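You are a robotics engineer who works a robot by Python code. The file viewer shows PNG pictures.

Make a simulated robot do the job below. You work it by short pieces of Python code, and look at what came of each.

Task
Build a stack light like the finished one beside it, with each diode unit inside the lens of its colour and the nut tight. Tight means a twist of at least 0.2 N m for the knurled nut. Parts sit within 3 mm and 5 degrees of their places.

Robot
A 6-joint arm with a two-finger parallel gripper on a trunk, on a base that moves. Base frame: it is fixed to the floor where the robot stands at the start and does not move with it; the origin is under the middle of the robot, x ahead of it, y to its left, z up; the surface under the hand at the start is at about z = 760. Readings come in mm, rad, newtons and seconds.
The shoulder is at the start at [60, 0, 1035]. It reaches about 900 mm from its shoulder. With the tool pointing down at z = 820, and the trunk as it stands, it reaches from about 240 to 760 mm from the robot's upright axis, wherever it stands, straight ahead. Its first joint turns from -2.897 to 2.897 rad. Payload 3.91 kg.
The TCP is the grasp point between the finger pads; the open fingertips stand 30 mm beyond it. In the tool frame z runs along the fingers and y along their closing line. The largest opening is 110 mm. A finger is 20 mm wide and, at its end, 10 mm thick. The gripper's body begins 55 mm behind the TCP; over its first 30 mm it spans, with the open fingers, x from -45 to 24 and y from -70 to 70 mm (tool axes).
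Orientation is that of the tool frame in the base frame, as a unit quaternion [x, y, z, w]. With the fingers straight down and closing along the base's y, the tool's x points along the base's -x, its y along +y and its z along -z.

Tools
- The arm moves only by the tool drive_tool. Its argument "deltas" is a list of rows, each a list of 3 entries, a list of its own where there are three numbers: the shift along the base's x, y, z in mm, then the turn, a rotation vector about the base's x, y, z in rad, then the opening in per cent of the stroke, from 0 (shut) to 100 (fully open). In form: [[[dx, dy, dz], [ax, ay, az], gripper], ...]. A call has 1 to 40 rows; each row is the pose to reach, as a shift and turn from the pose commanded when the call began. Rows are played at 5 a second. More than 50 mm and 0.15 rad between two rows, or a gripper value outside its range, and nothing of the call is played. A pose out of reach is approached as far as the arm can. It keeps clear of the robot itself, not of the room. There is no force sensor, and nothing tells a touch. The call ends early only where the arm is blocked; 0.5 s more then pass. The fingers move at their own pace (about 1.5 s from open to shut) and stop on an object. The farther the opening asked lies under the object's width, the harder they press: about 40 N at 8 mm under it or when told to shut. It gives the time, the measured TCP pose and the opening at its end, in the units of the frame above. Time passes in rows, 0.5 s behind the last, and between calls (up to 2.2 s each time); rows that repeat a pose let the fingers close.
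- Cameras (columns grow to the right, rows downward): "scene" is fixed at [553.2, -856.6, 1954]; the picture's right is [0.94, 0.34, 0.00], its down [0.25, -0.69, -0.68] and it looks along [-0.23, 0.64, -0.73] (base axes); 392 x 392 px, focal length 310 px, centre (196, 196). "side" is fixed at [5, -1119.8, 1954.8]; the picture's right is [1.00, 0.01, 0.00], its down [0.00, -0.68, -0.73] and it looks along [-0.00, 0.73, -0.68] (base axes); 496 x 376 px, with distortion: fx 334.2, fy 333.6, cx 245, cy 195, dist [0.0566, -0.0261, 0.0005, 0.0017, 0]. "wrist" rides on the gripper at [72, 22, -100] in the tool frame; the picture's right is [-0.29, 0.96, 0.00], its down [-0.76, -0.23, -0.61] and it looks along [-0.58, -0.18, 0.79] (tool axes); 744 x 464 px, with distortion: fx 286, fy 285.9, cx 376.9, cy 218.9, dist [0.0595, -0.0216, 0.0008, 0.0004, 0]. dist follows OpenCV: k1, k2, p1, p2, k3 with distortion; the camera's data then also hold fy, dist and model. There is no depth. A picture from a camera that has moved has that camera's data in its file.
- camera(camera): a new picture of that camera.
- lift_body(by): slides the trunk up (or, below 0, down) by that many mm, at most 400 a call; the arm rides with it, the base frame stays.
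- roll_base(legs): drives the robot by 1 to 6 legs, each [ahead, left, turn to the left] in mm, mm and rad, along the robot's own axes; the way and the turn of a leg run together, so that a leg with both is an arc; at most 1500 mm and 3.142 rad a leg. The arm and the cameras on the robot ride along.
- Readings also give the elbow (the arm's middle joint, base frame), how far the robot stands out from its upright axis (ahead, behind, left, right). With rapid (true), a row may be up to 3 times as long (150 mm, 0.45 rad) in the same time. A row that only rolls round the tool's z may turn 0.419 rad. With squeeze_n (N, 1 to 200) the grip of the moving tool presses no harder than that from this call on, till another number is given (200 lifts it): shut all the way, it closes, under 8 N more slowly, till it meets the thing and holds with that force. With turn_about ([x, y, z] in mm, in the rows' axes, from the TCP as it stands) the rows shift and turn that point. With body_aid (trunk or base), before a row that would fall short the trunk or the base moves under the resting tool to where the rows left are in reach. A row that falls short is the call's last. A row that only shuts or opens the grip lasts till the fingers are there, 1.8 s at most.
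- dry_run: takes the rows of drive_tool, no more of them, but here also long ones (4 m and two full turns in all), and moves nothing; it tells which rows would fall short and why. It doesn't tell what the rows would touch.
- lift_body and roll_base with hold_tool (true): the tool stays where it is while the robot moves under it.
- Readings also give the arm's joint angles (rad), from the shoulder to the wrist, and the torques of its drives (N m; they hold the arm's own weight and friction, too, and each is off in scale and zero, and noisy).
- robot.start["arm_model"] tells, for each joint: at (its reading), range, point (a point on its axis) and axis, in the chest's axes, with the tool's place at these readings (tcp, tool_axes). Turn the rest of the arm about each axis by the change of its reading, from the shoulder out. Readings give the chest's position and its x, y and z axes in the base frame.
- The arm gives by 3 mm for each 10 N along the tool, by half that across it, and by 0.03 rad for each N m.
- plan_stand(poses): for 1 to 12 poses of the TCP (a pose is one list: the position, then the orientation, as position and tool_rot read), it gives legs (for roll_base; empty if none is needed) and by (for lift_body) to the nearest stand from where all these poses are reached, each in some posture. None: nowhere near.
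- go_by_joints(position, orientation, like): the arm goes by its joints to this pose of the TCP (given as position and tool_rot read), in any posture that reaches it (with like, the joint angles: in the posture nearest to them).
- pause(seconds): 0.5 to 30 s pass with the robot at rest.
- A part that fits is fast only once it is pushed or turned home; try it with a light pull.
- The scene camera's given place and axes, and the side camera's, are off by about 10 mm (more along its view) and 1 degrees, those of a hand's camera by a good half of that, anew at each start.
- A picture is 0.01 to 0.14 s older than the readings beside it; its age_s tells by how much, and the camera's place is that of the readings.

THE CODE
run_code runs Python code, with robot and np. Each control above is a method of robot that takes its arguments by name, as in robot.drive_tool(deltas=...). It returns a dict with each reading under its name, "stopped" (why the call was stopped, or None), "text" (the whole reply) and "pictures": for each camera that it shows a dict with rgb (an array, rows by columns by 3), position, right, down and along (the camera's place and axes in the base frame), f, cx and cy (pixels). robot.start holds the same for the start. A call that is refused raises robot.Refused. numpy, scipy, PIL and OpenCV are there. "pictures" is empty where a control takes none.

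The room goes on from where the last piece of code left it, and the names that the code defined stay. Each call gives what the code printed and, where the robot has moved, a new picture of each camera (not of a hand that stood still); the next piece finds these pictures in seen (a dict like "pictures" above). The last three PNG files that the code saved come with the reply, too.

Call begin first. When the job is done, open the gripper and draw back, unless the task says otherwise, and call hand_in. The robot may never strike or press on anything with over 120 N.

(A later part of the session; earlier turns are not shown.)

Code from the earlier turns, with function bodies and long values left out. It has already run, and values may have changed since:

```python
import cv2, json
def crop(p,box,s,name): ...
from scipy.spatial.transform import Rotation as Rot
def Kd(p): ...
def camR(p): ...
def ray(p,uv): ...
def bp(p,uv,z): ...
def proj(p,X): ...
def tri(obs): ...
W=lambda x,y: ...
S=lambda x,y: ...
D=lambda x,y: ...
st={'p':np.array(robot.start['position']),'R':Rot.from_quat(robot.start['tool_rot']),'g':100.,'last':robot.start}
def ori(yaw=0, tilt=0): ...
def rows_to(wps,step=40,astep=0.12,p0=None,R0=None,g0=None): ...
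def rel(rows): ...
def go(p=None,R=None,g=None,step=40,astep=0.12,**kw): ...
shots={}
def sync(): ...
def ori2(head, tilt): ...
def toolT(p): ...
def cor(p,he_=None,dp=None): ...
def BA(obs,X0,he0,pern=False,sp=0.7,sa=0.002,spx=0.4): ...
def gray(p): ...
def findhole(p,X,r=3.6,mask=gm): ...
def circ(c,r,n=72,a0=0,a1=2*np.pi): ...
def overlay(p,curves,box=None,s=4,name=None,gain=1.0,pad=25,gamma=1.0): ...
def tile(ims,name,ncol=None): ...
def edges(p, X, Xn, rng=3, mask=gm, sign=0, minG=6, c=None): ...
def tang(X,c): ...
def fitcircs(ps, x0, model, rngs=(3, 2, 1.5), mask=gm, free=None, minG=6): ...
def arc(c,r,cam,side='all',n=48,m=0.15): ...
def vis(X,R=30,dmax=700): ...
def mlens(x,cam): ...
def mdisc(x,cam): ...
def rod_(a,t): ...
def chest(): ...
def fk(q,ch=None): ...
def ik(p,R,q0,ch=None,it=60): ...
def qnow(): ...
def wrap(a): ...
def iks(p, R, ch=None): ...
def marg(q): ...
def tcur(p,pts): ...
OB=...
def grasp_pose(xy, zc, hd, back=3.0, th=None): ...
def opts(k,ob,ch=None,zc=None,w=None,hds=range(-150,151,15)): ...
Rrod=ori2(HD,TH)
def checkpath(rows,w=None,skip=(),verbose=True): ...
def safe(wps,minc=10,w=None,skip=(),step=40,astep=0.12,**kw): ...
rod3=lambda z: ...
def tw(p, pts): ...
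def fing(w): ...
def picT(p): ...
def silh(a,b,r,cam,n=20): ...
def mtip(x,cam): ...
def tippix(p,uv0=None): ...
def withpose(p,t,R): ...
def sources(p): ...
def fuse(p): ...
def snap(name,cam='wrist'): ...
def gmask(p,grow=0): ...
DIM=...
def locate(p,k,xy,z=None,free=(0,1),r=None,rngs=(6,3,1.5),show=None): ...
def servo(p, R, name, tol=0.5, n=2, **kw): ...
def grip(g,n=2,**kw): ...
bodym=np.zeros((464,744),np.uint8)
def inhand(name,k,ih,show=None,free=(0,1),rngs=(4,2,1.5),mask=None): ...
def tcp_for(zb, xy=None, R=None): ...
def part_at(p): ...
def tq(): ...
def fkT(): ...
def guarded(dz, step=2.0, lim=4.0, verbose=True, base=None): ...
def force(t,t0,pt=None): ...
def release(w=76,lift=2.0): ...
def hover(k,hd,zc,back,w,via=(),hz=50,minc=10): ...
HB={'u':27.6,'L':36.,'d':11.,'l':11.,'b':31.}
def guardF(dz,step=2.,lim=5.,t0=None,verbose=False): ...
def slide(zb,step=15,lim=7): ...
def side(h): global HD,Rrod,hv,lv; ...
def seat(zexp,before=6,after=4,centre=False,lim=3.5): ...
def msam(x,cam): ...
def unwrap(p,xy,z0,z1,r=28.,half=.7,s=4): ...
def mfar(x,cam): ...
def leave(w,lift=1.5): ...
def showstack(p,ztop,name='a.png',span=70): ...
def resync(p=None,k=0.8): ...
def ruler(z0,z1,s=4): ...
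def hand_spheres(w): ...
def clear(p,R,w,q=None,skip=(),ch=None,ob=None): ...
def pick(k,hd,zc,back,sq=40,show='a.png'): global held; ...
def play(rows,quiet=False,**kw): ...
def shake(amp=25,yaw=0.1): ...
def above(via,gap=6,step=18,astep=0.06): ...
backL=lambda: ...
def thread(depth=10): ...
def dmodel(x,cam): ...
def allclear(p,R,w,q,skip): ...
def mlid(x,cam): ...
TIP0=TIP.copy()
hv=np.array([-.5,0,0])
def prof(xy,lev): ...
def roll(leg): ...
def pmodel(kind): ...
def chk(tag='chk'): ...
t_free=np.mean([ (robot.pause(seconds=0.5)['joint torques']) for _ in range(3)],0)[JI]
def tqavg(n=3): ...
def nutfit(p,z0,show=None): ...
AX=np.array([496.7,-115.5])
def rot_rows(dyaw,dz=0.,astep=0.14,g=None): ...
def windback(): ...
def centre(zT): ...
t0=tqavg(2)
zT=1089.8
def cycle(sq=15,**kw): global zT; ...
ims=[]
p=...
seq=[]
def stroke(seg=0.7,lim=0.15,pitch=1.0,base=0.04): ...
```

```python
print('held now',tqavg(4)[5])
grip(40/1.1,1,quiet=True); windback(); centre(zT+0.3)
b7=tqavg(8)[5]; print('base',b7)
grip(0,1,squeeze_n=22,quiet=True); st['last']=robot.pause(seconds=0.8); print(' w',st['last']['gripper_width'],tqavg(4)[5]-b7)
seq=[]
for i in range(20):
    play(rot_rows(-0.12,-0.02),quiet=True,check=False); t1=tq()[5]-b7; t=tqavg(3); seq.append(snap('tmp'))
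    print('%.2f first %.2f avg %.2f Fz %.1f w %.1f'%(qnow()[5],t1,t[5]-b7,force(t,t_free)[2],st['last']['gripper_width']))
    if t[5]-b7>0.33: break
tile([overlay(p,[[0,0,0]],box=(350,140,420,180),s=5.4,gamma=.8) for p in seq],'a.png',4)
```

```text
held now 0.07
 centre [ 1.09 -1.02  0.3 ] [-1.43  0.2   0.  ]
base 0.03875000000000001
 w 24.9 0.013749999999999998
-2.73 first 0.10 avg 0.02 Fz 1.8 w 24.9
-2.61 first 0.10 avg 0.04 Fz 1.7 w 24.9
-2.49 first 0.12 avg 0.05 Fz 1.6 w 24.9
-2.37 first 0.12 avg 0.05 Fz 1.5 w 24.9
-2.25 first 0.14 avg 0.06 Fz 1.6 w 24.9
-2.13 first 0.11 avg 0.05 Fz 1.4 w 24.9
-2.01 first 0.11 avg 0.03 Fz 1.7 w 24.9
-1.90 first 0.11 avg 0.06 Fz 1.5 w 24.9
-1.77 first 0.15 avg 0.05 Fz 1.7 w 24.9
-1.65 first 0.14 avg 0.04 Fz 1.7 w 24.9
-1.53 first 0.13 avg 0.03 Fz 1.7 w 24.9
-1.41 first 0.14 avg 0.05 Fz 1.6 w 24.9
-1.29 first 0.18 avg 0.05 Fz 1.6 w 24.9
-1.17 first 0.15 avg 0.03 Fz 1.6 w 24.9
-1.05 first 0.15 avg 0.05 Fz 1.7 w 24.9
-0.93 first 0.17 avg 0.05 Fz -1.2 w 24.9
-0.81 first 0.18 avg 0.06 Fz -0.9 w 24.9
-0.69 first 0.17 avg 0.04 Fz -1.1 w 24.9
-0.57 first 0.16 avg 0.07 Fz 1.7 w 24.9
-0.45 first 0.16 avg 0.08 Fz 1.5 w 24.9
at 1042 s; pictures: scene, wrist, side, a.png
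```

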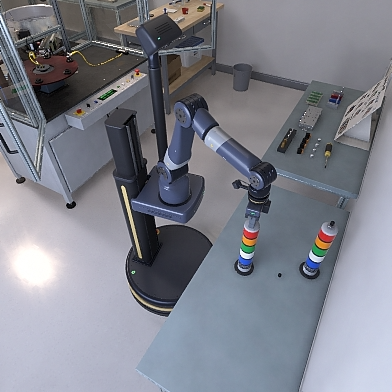

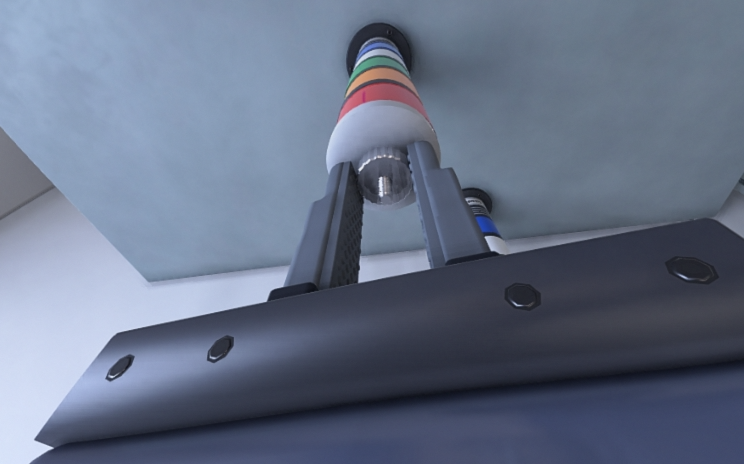

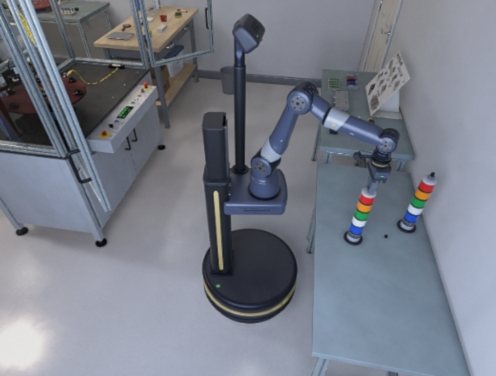

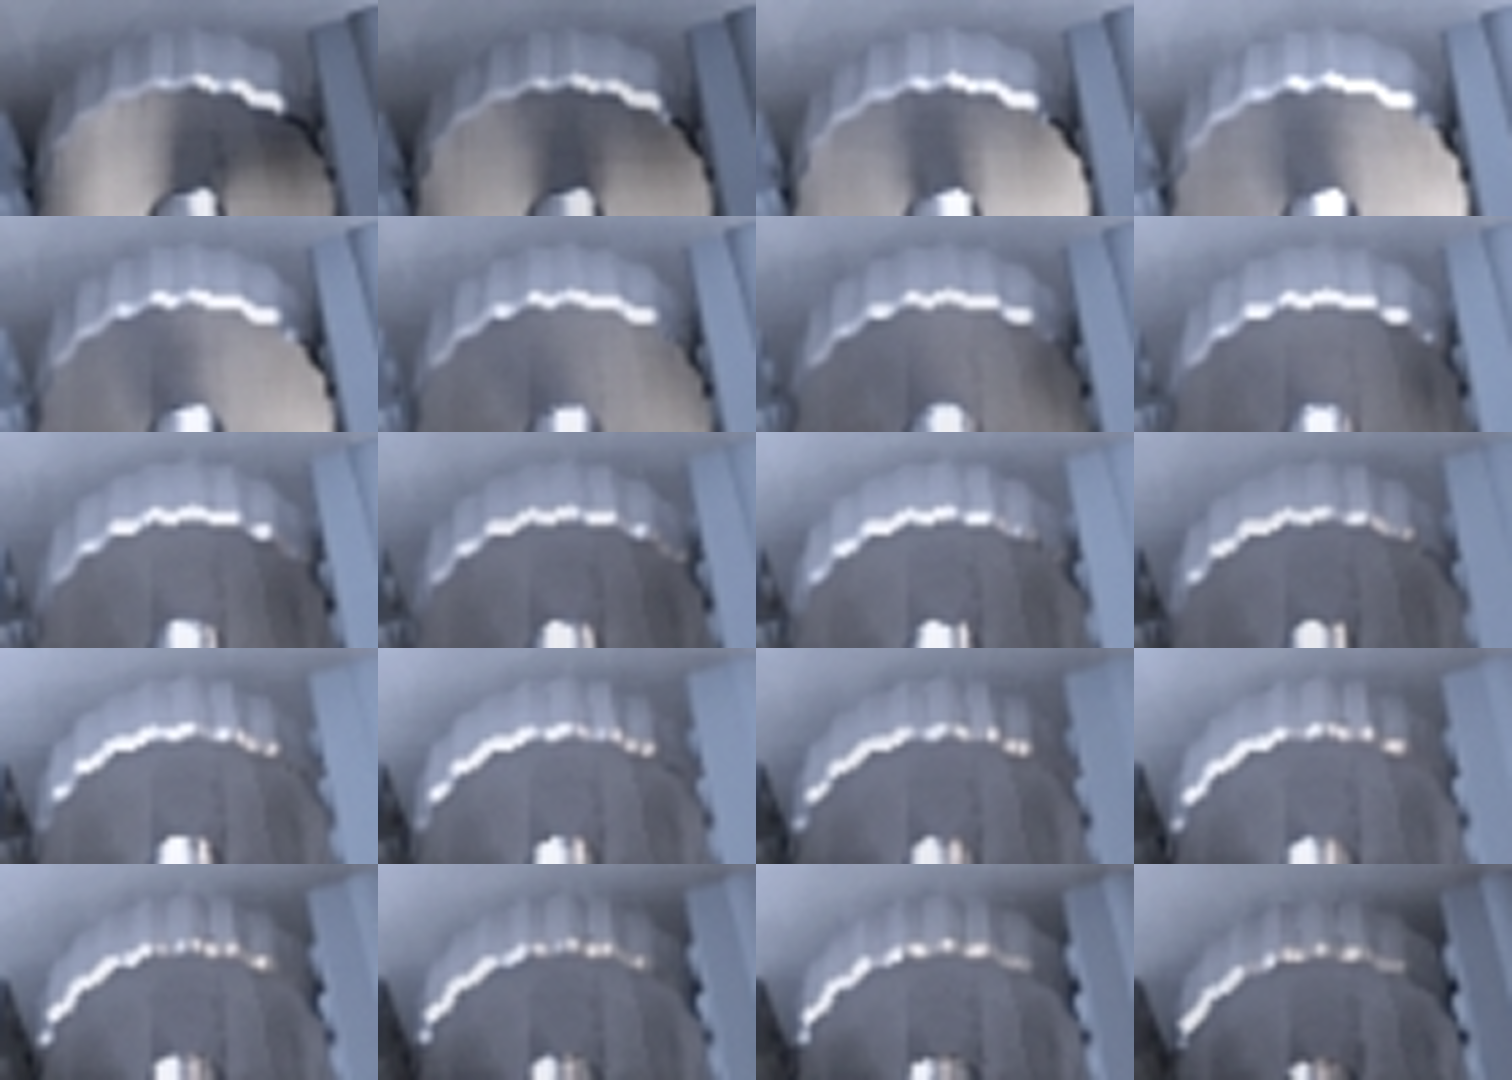

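```python
def tighten(target=0.32,seg=0.2):
    global seq
    seq=[]; hist=[]
    while qnow()[5]<2.8:
        d=min(seg,2.88-qnow()[5]); play(rot_rows(-d,-d/(2*np.pi)),quiet=True,check=False); t=tq(); hist.append(t[5]-b7); seq.append(snap('tmp'))
        print('%.2f first %.2f Fz %.1f w %.1f'%(qnow()[5],hist[-1],force(t,t_free)[2],st['last']['gripper_width']))
        if np.mean(hist[-2:])>target and len(hist)>1 or hist[-1]>target+0.12: return True
    return False
done=tighten()
tile([overlay(p,[[0,0,0]],box=(350,140,420,180),s=5.4,gamma=.8) for p in seq],'a.png',4)
```

```text
-0.25 first 0.13 Fz 0.1 w 24.8
-0.05 first 0.16 Fz -0.9 w 24.8
0.15 first 0.19 Fz -0.7 w 24.7
0.35 first 0.19 Fz -0.8 w 24.5
0.54 first 0.18 Fz -1.0 w 24.5
0.74 first 0.17 Fz 1.8 w 24.9
0.95 first 0.13 Fz 1.9 w 25.0
1.15 first 0.21 Fz 1.9 w 24.6
1.34 first 0.16 Fz -0.2 w 24.6
1.55 first 0.20 Fz -0.8 w 25.1
1.75 first 0.12 Fz -0.6 w 24.7
1.95 first 0.16 Fz -1.2 w 24.8
2.15 first 0.19 Fz -0.5 w 24.6
2.35 first 0.19 Fz -0.4 w 25.2
2.55 first 0.05 Fz -0.9 w 24.7
2.74 first 0.19 Fz -0.6 w 24.6
2.88 first 0.10 Fz 1.0 w 24.6
at 1055 s; pictures: scene, wrist, side, a.png
```

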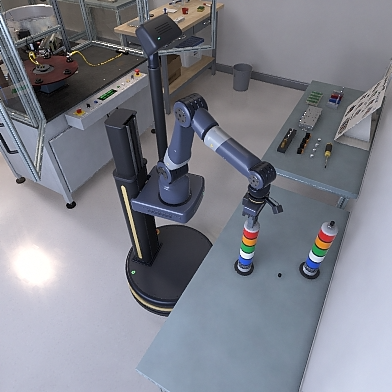

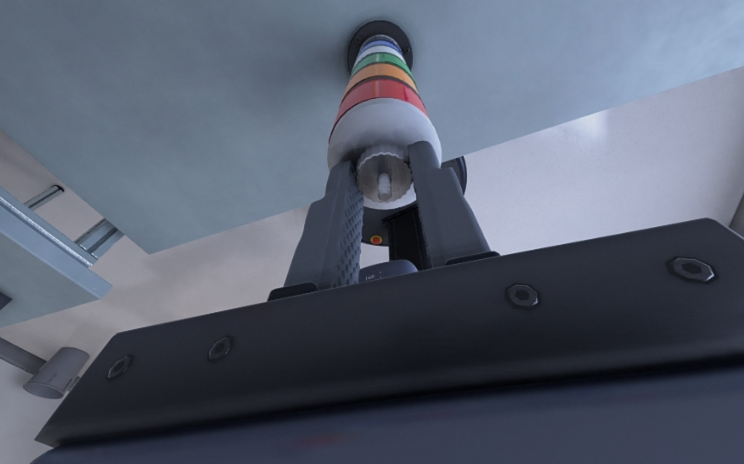

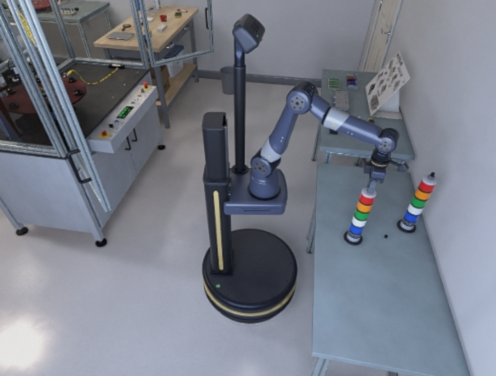

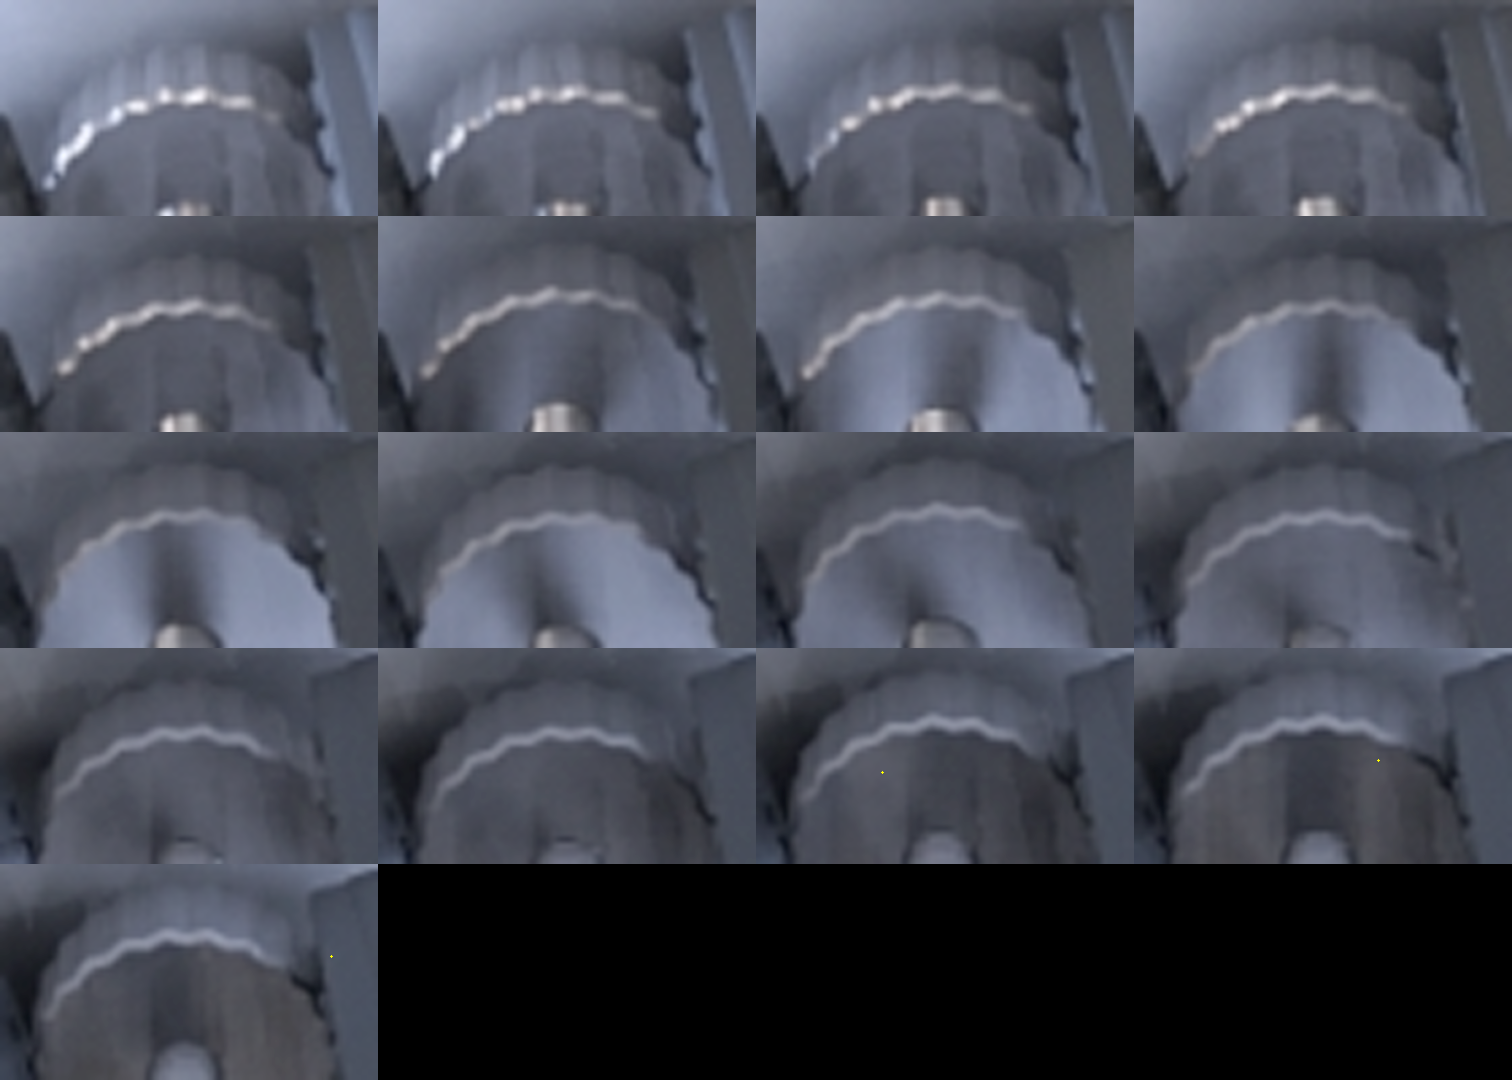

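```python
grip(40/1.1,1,quiet=True); windback(); centre(1087.0)
b7=tqavg(8)[5]; print('base',b7)
grip(0,1,squeeze_n=36,quiet=True); st['last']=robot.pause(seconds=0.8); print(' w',st['last']['gripper_width'],tqavg(2)[5]-b7)
seq=[];hist=[]
for i in range(16):
    play(rot_rows(-0.14,-0.02),quiet=True,check=False); t=tq(); hist.append(t[5]-b7); seq.append(snap('tmp'))
    print('%.2f first %.2f Fz %.1f w %.1f'%(qnow()[5],hist[-1],force(t,t_free)[2],st['last']['gripper_width']))
    if len(hist)>2 and np.mean(hist[-3:])>0.31: break
tile([overlay(p,[[0,0,-1e4]],box=(350,140,420,180),s=5.4,gamma=.8) for p in seq],'a.png',4)
```

```text
centre [ 0.4  -0.23  0.13] [0.6  0.72 0.  ]
base 0.037500000000000006
 w 24.4 -0.017500000000000005
-2.71 first 0.24 Fz 1.6 w 24.4
-2.57 first 0.27 Fz -0.2 w 24.4
-2.43 first 0.38 Fz -1.0 w 24.7
-2.29 first 0.20 Fz 1.3 w 25.1
-2.15 first 0.20 Fz -0.6 w 24.5
-2.01 first 0.29 Fz 0.9 w 24.5
-1.87 first 0.20 Fz -0.5 w 24.5
-1.74 first 0.33 Fz -0.4 w 24.7
-1.59 first 0.32 Fz -0.7 w 24.7
-1.45 first 0.17 Fz -0.6 w 24.7
-1.31 first 0.23 Fz 1.3 w 24.3
-1.18 first 0.30 Fz 3.5 w 24.8
-1.03 first 0.22 Fz 1.1 w 24.8
-0.89 first 0.40 Fz 1.8 w 24.9
-0.75 first 0.25 Fz 1.8 w 24.7
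-0.61 first 0.18 Fz 3.5 w 24.7
at 1083 s; pictures: scene, wrist, side, a.png
```

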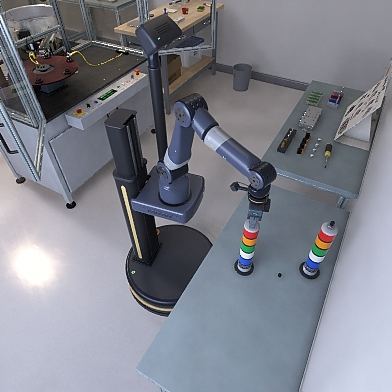

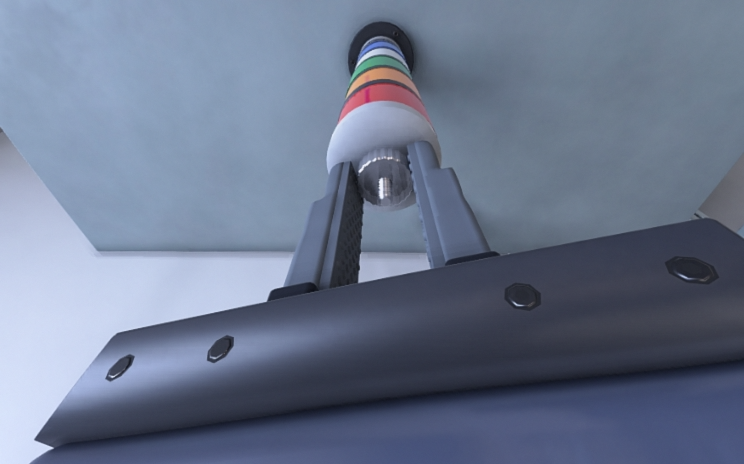

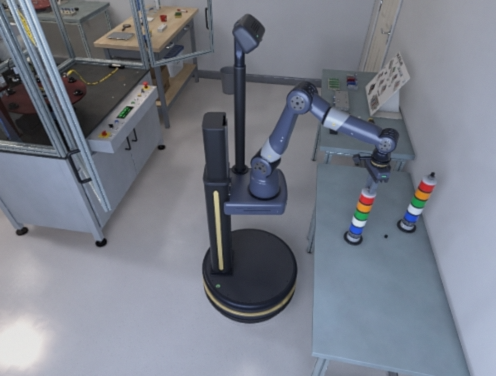

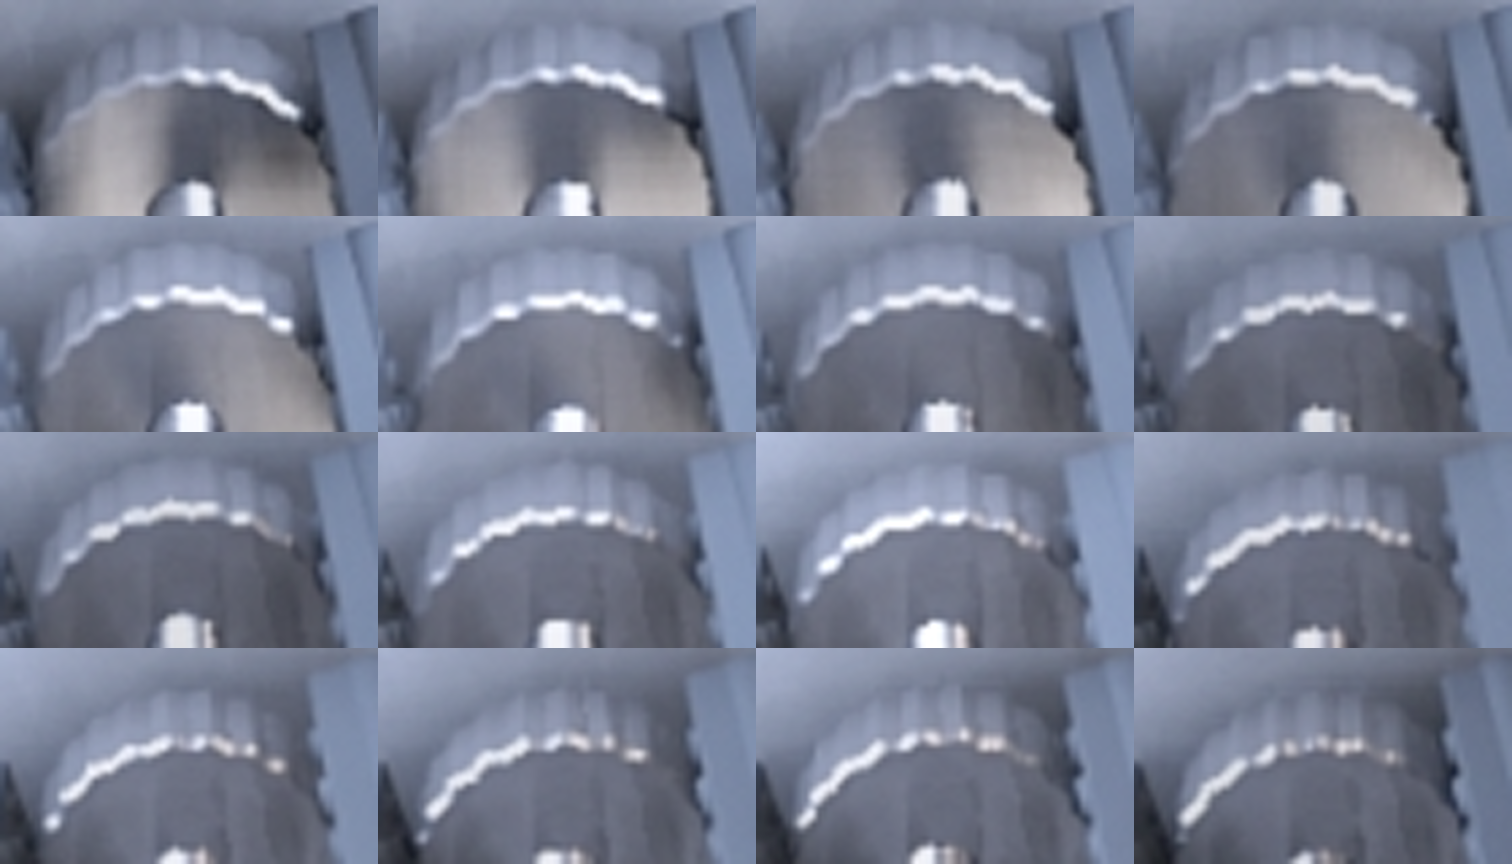

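```python
grip(40/1.1,1,quiet=True,squeeze_n=200); held=None
p=snap('n_done'); nutfit(p,1068.7,'a.png')
safe([(st['p']+[0,0,70],None,None,20)],skip=('stack','rod'),quiet=True)
OB['stack']=[*AX,28,1056]; OB['nutc']=[*AX,13,1070]
cx,cy=OB['cap'][:2]; c0,C0=chest()
for d in([0,0,0],[12,70,0],[22,130,0],[28,170,0],[22,130,100]):
    ch=(c0+d,C0)
    for yaw in(-90,-60):
        R=ori(yaw); pg=np.array([cx,cy,791.5]); q=[a for a in iks(pg,R,ch) if marg(a)>0.05]
        if q:
            out=[];sk=['cap']
            for i in range(3):
                c=clear(pg,R,34,q[0],skip=sk,ch=ch); out.append('%.0f %s'%c); sk.append(c[1])
            print(d,yaw,out,np.round(q[0],2))
```

```text
path: clear 208 sample row 0/4, joint margin 0.40, min|j6| 1.46, max dq 0.05
[0, 0, 0] -90 ['-13 stack', '-7 nutc', '-2 rod'] [ 0.36  1.17  0.96 -0.    1.    1.21]
[0, 0, 0] -60 ['-13 stack', '-7 nutc', '-2 rod'] [ 0.36  1.17  0.96 -0.    1.    0.69]
[12, 70, 0] -90 ['-6 stack', '4 nutc', '11 rod'] [ 0.47  1.22  0.87 -0.    1.06  1.1 ]
[12, 70, 0] -60 ['-6 stack', '4 nutc', '11 rod'] [ 0.47  1.22  0.87 -0.    1.06  0.57]
[22, 130, 0] -90 ['2 stack', '14 nutc', '22 rod'] [ 0.57  1.28  0.74 -0.    1.13  1.01]
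[22, 130, 0] -60 ['2 stack', '14 nutc', '22 rod'] [ 0.57  1.28  0.74 -0.    1.13  0.48]
[28, 170, 0] -90 ['7 stack', '22 nutc', '27 sample'] [ 0.62  1.33  0.62 -0.    1.19  0.95]
[28, 170, 0] -60 ['7 stack', '22 nutc', '27 sample'] [ 0.62  1.33  0.62 -0.    1.19  0.42]
[22, 130, 100] -90 ['5 stack', '16 nutc', '22 rod'] [ 0.57  1.48  0.64 -0.    1.02  1.01]
[22, 130, 100] -60 ['5 stack', '16 nutc', '22 rod'] [ 0.57  1.48  0.64 -0.    1.02  0.48]
at 1085 s; pictures: scene, wrist, side, a.png
```

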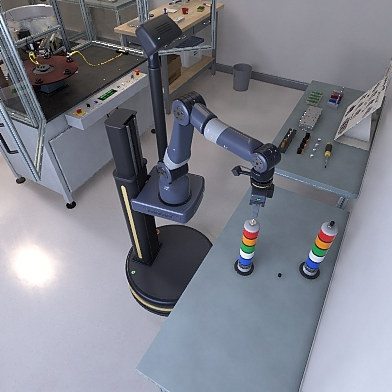

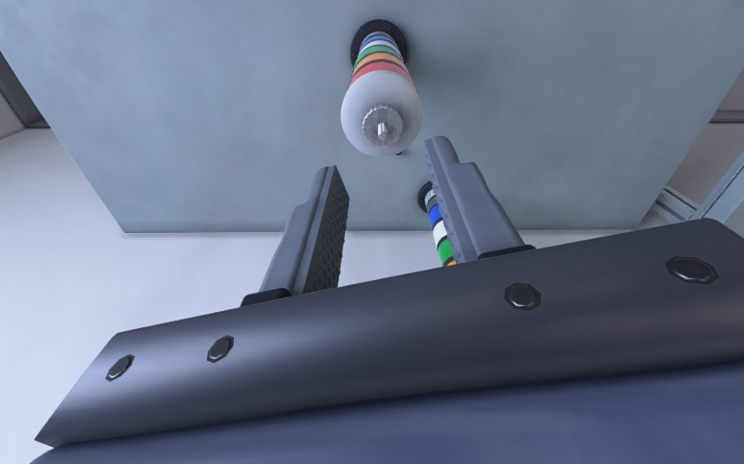

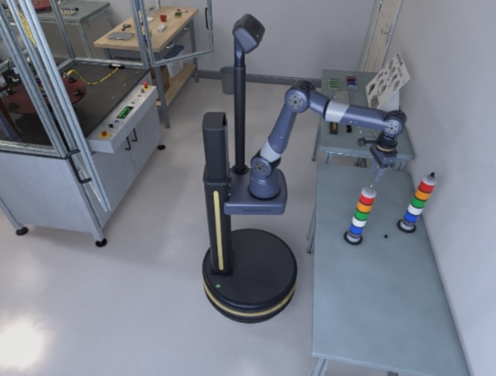

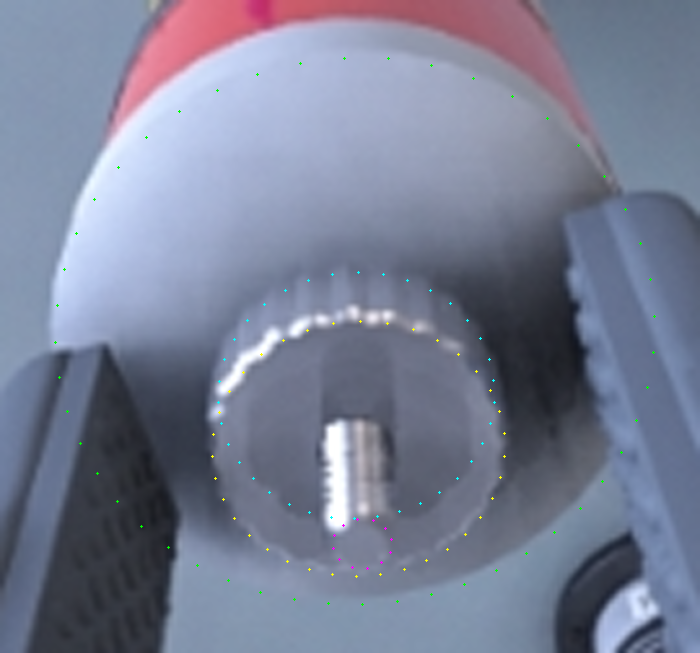

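```python
TH=55.; side(-80.)
pg,Rg=grasp_pose(OB['cap'][:2],761.7,-78,2.5); print(allclear(pg,Rg,34,iks(pg,Rg)[0],('cap',)),np.round(iks(pg,Rg)[0],2))
safe([([520,-20,1170],ori(0,0),34/1.1),([540,20,1170],ori(100,0)),([600,0,1100],ori2(-80,TH)),(pg+[-5,25,120],Rg),(pg+[0,0,45],Rg)],quiet=True)
p=snap('cap_h0'); resync(p)
safe([(pg+[0,0,25]-hv*30,Rg)],quiet=True,skip=('cap',)); p=snap('cap_h1')
def cmodel(x,cam):
    # x: xy, z of shoulder, r, top dz, top r, bottom z offset
    c=np.array([x[0],x[1],x[2]])
    return [arc(c+[0,0,x[4]],x[5],cam,'near',14,m=0.1),arc(c,x[3],cam,'near',14,m=0.3)]+silh(c-[0,0,1],c+[0,0,x[6]+1.5],x[3],cam,10)+[arc(c+[0,0,x[6]],x[3],cam,'near',14,m=0.2)]
x,e,n=fitcircs([shots['cap_h0'],shots['cap_h1']],[cx,cy,771.7,6.6,3.3,4.1,-11.7],cmodel,mask=bodym,free=[0,1],rngs=(4,2,1.5),minG=2); print(x,e,n)
x,e,n=fitcircs([shots['cap_h0'],shots['cap_h1']],x,cmodel,mask=bodym,free=[0,1,2,3,4,5],rngs=(1.5,1.2),minG=2); print(x,e,n); xc=x
tile([overlay(shots[s],[c[0] for c in cmodel(x,cor(shots[s])['position'])],s=None,pad=8,gamma=.55) for s in['cap_h0','cap_h1']],'a.png')
```

```text
['26 sample', '30 sbase', '33 table'] [ 0.05  1.22  1.25 -1.34  0.95 -0.83]
path: clear 26 sample row 33/34, joint margin 0.36, min|j6| 0.97, max dq 0.13
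 resync [0.14 2.18 0.3 ] [-0.61 -1.15 -1.18]
path: clear 37 sample row 0/1, joint margin 0.91, min|j6| 0.99, max dq 0.07
[ 647.23 -105.71  771.7     6.6     3.3     4.1   -11.7 ] 0.5019721503442358 124
[ 647.29 -105.92  770.69    6.66    4.36    3.69  -11.7 ] 0.34481541213024836 124
at 1093 s; pictures: scene, wrist, side, a.png
```

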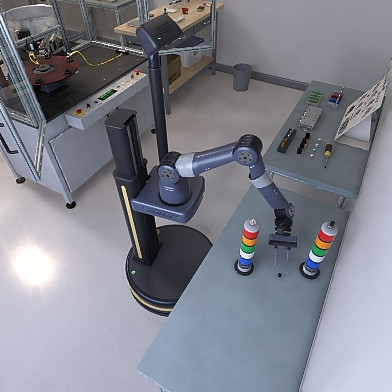

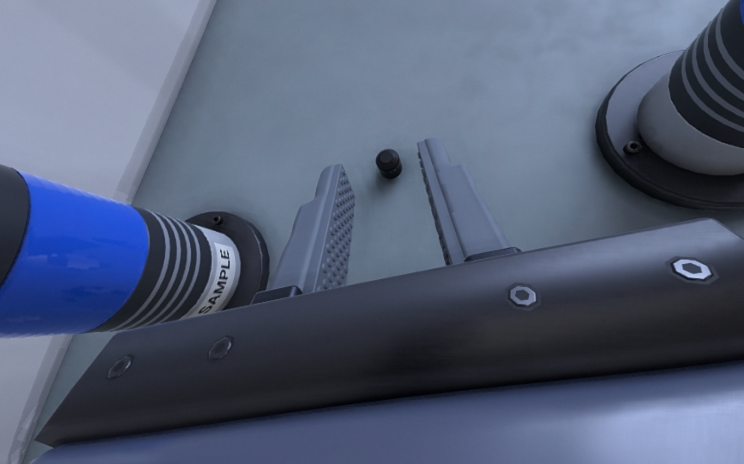

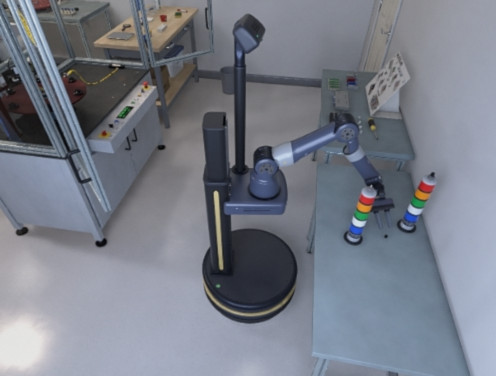

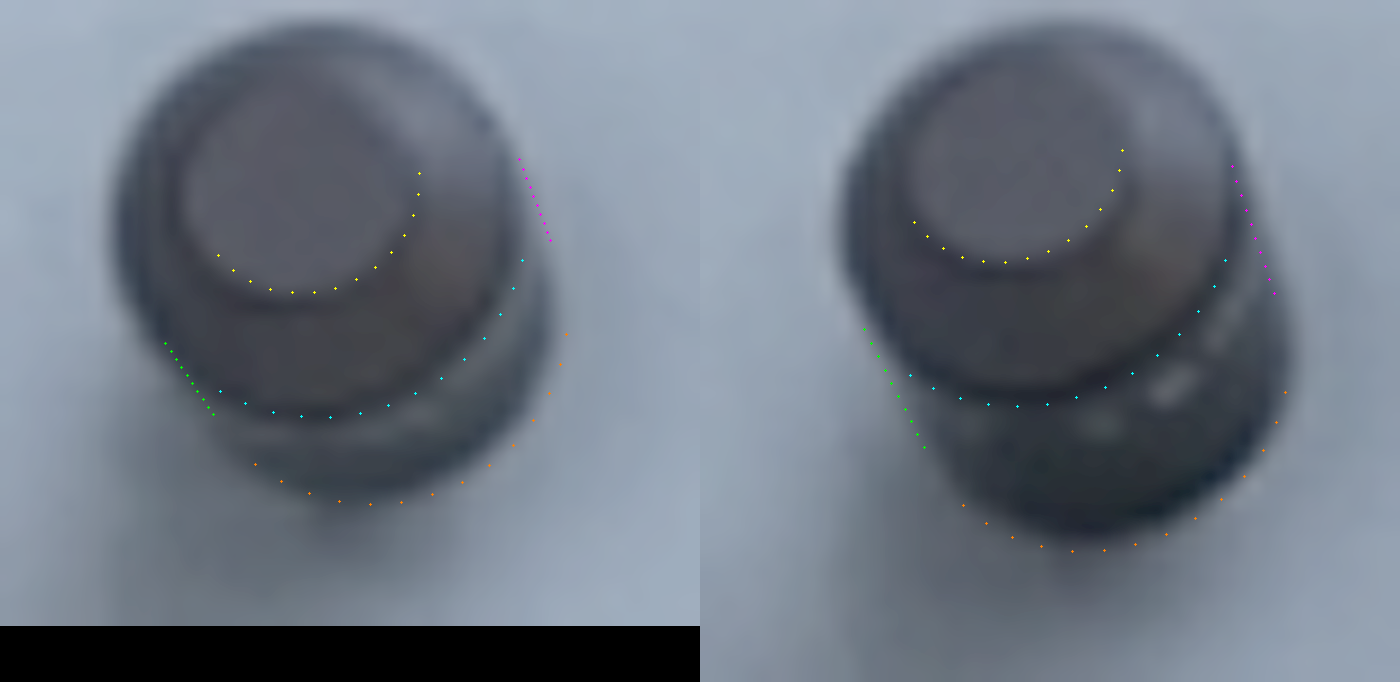

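```python
DIM['c']=dict(top=775.1,fl=771.3,r=6.55); HB['c']=11.3
_pm2=pmodel
def pmodel(kind):
    if kind=='c': return lambda x,cam:[arc(x[:3],x[3],cam,'far',24,m=0.15),arc(x[:3],x[3],cam,'near',10,m=0.35),arc(x[:3]+[0,0,3.8],3.75,cam,'near',12,m=0.1)]
    return _pm2(kind)
OB['cap']=[647.3,-105.9,7,776]
pg,Rg=grasp_pose(OB['cap'][:2],761.7,-78,2.5)
go(pg+[0,0,45],Rg,quiet=True); snap('cap_h')
_fh=findhole
def findhole(*a,**k): return None
pick('cap',-78,761.5,2.5,sq=200)
```

```text
cap fit [ 647.9  -105.85  771.3     6.55] res 0.39 n 45 hole None
path: clear 25 sample row 4/5, joint margin 0.84, min|j6| 0.95, max dq 0.03
816.2:(0,-1,-0.7) 809.2:(0,-0,0.1) 802.2:(0,-0,0.1) 795.2:(1,-1,-0.4) 788.2:(1,-1,-0.6)
cap fit [ 648.16 -105.42  771.3     6.55] res 0.44 n 46 hole None
 to go [-0.14 -0.26 -3.44] [ 0.87 -0.5   1.42]
cap fit [ 647.12 -106.15  771.3     6.55] res 0.46 n 46 hole None
 to go [ 1.17 -0.65  0.87] [ 0.08 -0.66  1.22]
cap fit [ 647.41 -105.76  771.3     6.55] res 0.37 n 44 hole None
 to go [ 0.42 -0.32 -1.02] [-0.19  0.09  1.23]
 width 12.5 F [-0.02  0.01 -0.3 ]
cap fit [ 647.05 -106.48  771.3     6.55] res 0.55 n 23 hole None
 in tool [-3.54 -0.06 22.19]
cap_l in tool [-3.51  0.18 22.23] res 0.46 n 46 w 12.5 world [ 647.38 -106.9   778.41]
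cap_l in tool [-3.52  0.16 22.23] res 0.49 n 46 w 12.5 world [ 647.96 -105.91  801.03]
at 1102 s; pictures: scene, wrist, side, a.png
```

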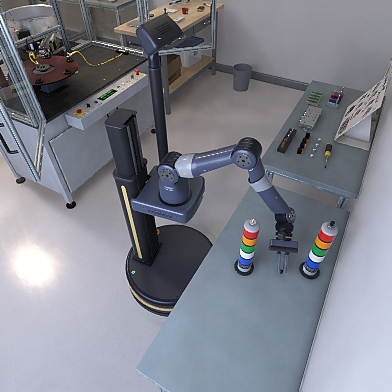

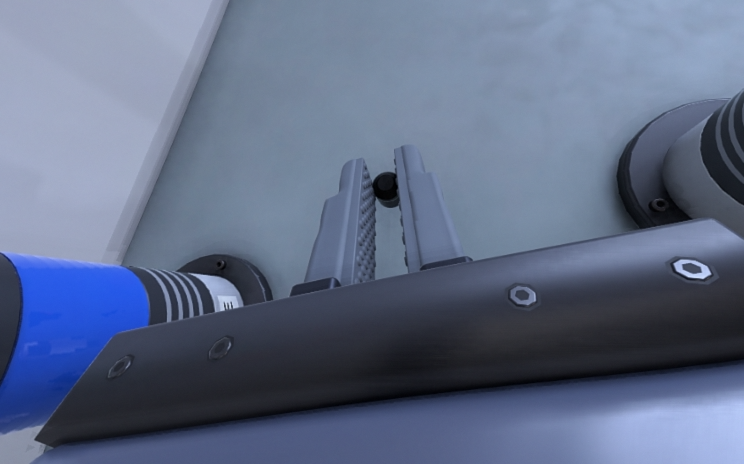

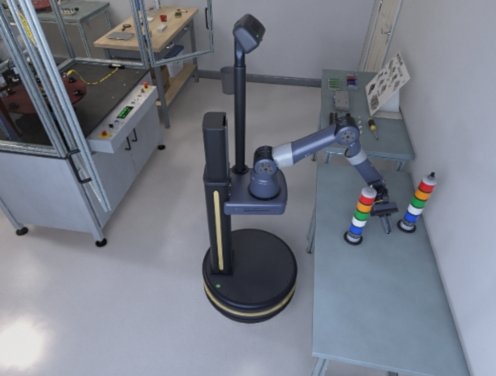

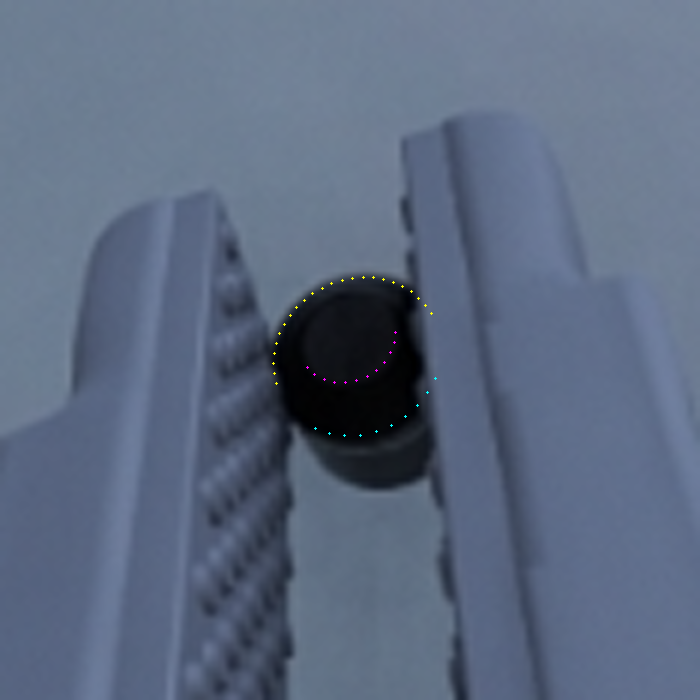

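```python
go(st['p']-[0,0,12],quiet=True); p0=st['p'].copy()
safe([(p0+[-25,140,0],Rrod),(p0+[-60,230,0],),(p0+[-60,170,0],)],w=14,step=20,quiet=True,minc=3); chk()
for dz in(25,25,25,25,40,40,60,60):
    safe([(st['p']+[0,0,dz],)],w=14,step=12,quiet=True); chk()
TIP=TIP0.copy(); rodxy=TIP[:2].copy()
for w in [(tcp_for(TIP[2]+15)-hv*70,),(tcp_for(TIP[2]+2)-hv*24,)]:
    safe([w],w=14,step=14,quiet=True,minc=3); chk()
ims=[]
for i,d in enumerate([[0,0,0],[2,0,3],[-2,1,-2]]):
    go(st['p']+d,quiet=True); p=snap('tipC%d'%i); ims.append(overlay(p,[circ(TIP,2.3,12)],s=None,pad=14)); print(ims[-1].shape)
tile([cv2.resize(i,None,fx=.7,fy=.7) for i in ims],'a.png')
```

```text
path: clear 31 sample row 0/16, joint margin 0.77, min|j6| 0.98, max dq 0.04
chk in tool [-3.5   0.2  22.25] res 0.47 n 46 w 12.5 world [585.15  62.96 789.3 ]
path: clear 58 table row 0/3, joint margin 0.84, min|j6| 1.15, max dq 0.02
chk in tool [-3.55  0.22 22.18] res 0.54 n 46 w 12.5 world [586.23  63.34 814.01]
path: clear 83 table row 0/3, joint margin 0.82, min|j6| 1.17, max dq 0.02
chk in tool [-3.5   0.18 22.26] res 0.47 n 46 w 12.5 world [587.16  63.92 839.15]
path: clear 108 table row 0/3, joint margin 0.80, min|j6| 1.19, max dq 0.02
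chk in tool [-3.52  0.19 22.23] res 0.50 n 46 w 12.5 world [586.23  64.14 864.59]
path: clear 133 table row 0/3, joint margin 0.78, min|j6| 1.21, max dq 0.02
chk in tool [-3.54  0.21 22.2 ] res 0.55 n 46 w 12.5 world [588.02  63.23 889.4 ]
path: clear 152 sample row 0/4, joint margin 0.73, min|j6| 1.24, max dq 0.02
chk in tool [-3.53  0.18 22.21] res 0.53 n 46 w 12.5 world [587.41  64.62 929.24]
path: clear 152 sample row 0/4, joint margin 0.69, min|j6| 1.29, max dq 0.02
chk in tool [-3.51  0.17 22.24] res 0.48 n 46 w 12.5 world [587.21  65.06 969.77]
path: clear 152 sample row 0/5, joint margin 0.60, min|j6| 1.34, max dq 0.02
chk in tool [-3.5   0.19 22.24] res 0.50 n 46 w 12.5 world [ 586.74   63.79 1029.77]
path: clear 152 sample row 0/5, joint margin 0.52, min|j6| 1.42, max dq 0.03
chk in tool [-3.51  0.17 22.23] res 0.54 n 46 w 12.5 world [ 587.24   63.16 1089.14]
path: clear 58 stack row 10/11, joint margin 0.53, min|j6| 1.29, max dq 0.05
chk in tool [-3.51  0.18 22.24] res 0.52 n 46 w 12.5 world [ 483.62  -48.22 1110.27]
path: clear 15 rod row 3/4, joint margin 0.75, min|j6| 1.17, max dq 0.03
chk in tool [-3.66  0.21 22.03] res 0.71 n 45 w 12.5 world [ 492.17  -93.42 1096.6 ]
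(700, 700, 3)
(681, 700, 3)
(662, 700, 3)
at 1122 s; pictures: scene, wrist, side, a.png
```

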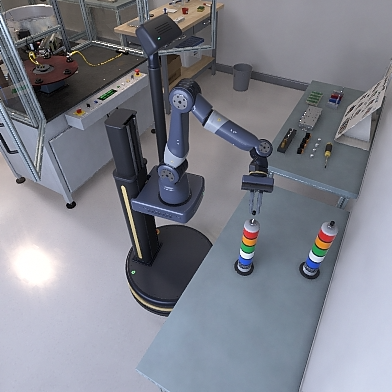

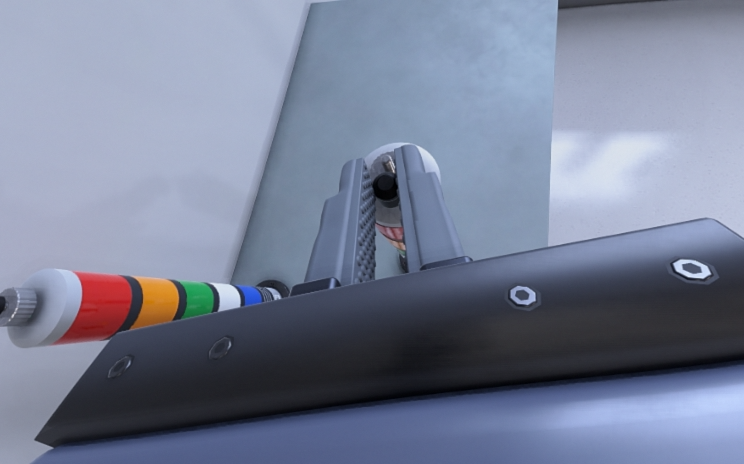

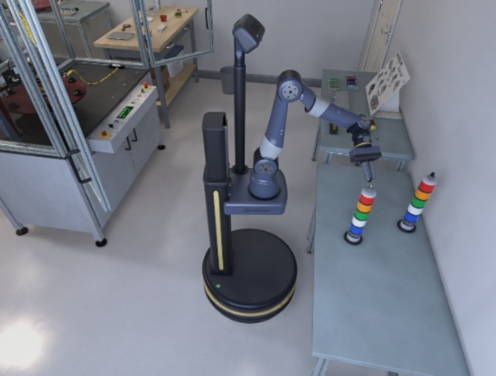

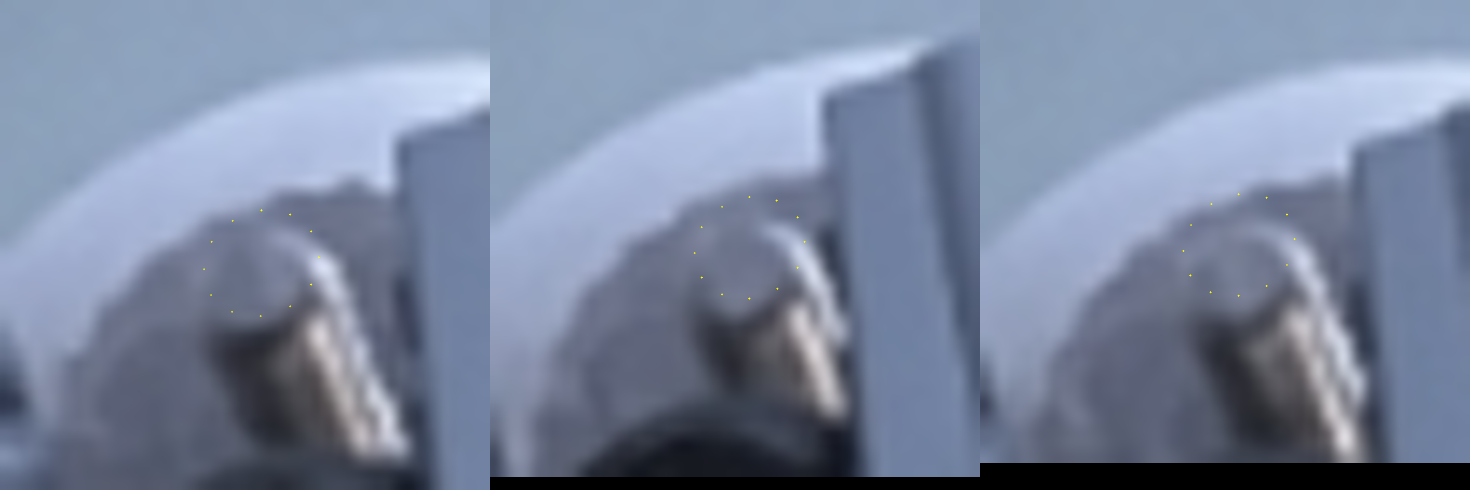

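```python
E=[bp(cor(shots['tipC%d'%i]),proj(cor(shots['tipC%d'%i]),TIP)+d,TIP[2])-TIP for i,d in enumerate([(-.3,1.35),(-.5,1.5),(.15,2.2)])]; print(E)
TIP=TIP0+np.mean(E,0)*0.85; rodxy=TIP[:2].copy(); print(TIP)
go(st['p']+[0,0,12],quiet=True)
safe([(tcp_for(TIP[2]+9),Rrod,None,10)],w=14,minc=0,quiet=True)
for k,dz in((.7,2),(.5,2),(.3,1)):
    p=snap('tmp'); e=part_at(p)-TIP; print(' off',e); go(st['p']-[e[0]*k,e[1]*k,dz],quiet=True)
t_c=tqavg(3)
ok=guardF(13,1.0,5,t0=t_c)
chk('c_t'); print(part_at(shots['c_t'])-TIP,part_at(shots['c_t']))
overlay(shots['c_t'],[[0,0,-1e4]],box=(330,130,450,250),s=6,name='a.png',gamma=.7);
```

```text
[array([0.16, 0.78, 0.  ]), array([0.28, 0.87, 0.  ]), array([-0.08,  1.32,  0.  ])]
[ 496.59 -114.87 1082.01]
path: clear 9 rod row 2/3, joint margin 0.83, min|j6| 1.14, max dq 0.02
 off [ 0.11 -2.11 10.11]
 off [ 0.11 -0.32  8.79]
 off [-0.19 -0.06  6.64]
1111.9:(-0,1,-0.1) 1110.9:(-0,0,0.6) 1109.9:(0,-0,-0.2) 1108.9:(-0,0,0.6) 1107.9:(0,-0,-0.0) 1106.9:(0,-0,-0.4) 1105.9:(-0,0,-0.2) 1104.9:(0,-0,0.2) 1103.9:(1,-1,-0.9) 1102.9:(0,-0,-0.1) 1101.9:(0,-1,-0.3) 1100.9:(0,-0,0.5) 1099.9:(1,-0,0.1)
c_t in tool [-3.48  0.16 22.28] res 0.45 n 46 w 12.5 world [ 496.23 -114.91 1086.32]
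[-0.39 -0.01 -6.99] [ 496.2  -114.88 1075.02]
at 1132 s; pictures: scene, wrist, side, a.png
```

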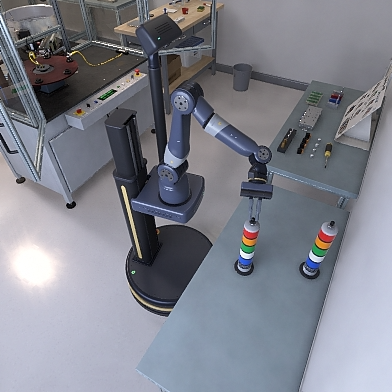

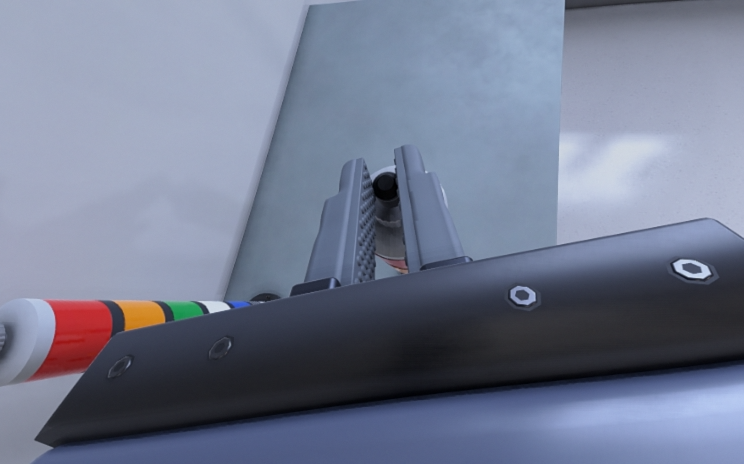

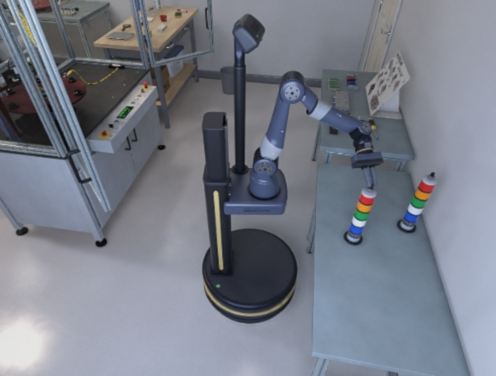

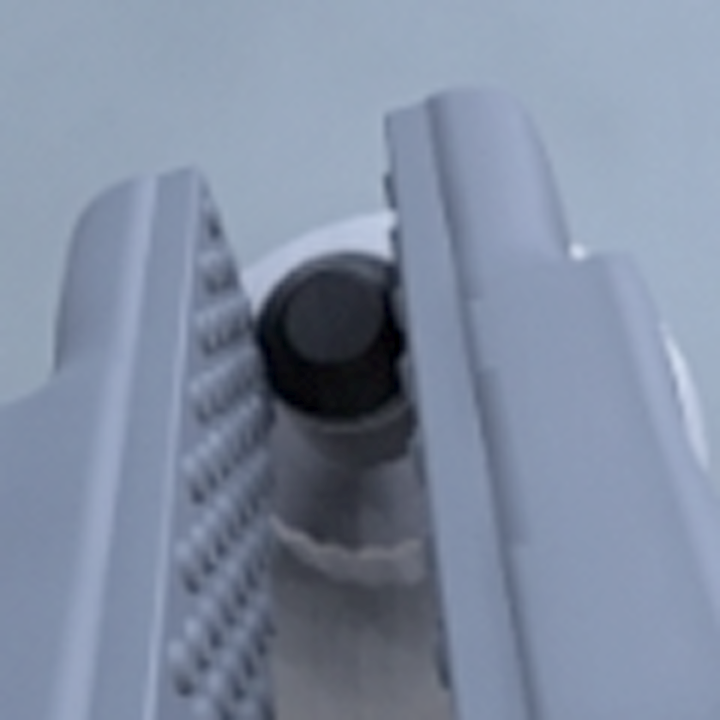

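```python
for i in range(14):
    go(st['p']-[0,0,0.75],quiet=True,check=False,tol=(12,.06)); F=force(tq(),t_c); p=snap('tmp')
    X=p['T']+p['R'].apply(held['ih']); x,e,n=fitcircs([p],[*X,6.55],pmodel('c'),rngs=(2,1.5),mask=bodym,free=[0,1]); 
    print('cmd %.1f'%(st['p'][2]-tcp_for(0)[2]),'bottom',part_at(p),'F',F,'ih',p['R'].inv().apply(x[:3]-p['T']))
    if F[2]>18: break
```

```text
cmd 1072.3 bottom [ 495.83 -114.25 1073.96] F [0.53 0.11 1.03] ih [-3.5   0.18 22.25]
cmd 1071.5 bottom [ 495.68 -114.21 1073.81] F [ 0.94 -0.74  0.55] ih [-3.49  0.21 22.27]
cmd 1070.8 bottom [ 495.92 -114.23 1073.79] F [-0.16  3.14  4.47] ih [-3.49  0.17 22.27]
cmd 1070.0 bottom [ 496.43 -114.68 1074.45] F [ 2.35 -2.61  6.09] ih [-3.47  0.17 22.29]
cmd 1069.3 bottom [ 496.22 -114.43 1074.61] F [ 1.92 -2.56  8.2 ] ih [-3.45  0.19 22.32]
cmd 1068.5 bottom [ 495.77 -114.53 1074.53] F [ 1.8  -2.74  8.36] ih [-3.49  0.16 22.27]
cmd 1067.8 bottom [ 496.25 -114.59 1074.08] F [ 3.47 -2.67 10.72] ih [-3.44  0.15 22.34]
cmd 1067.0 bottom [ 495.9  -114.75 1074.07] F [ 3.59 -3.45 12.88] ih [-3.42  0.14 22.37]
cmd 1066.3 bottom [ 496.53 -114.02 1074.03] F [ 2.81 -1.28 15.22] ih [-3.42  0.14 22.37]
cmd 1065.5 bottom [ 496.41 -114.18 1074.23] F [ 4.58 -5.8  17.07] ih [-3.4   0.16 22.4 ]
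cmd 1064.8 bottom [ 496.59 -115.03 1074.27] F [ 2.32 -1.77 20.12] ih [-3.39  0.14 22.41]
at 1136 s; pictures: scene, wrist, side
```

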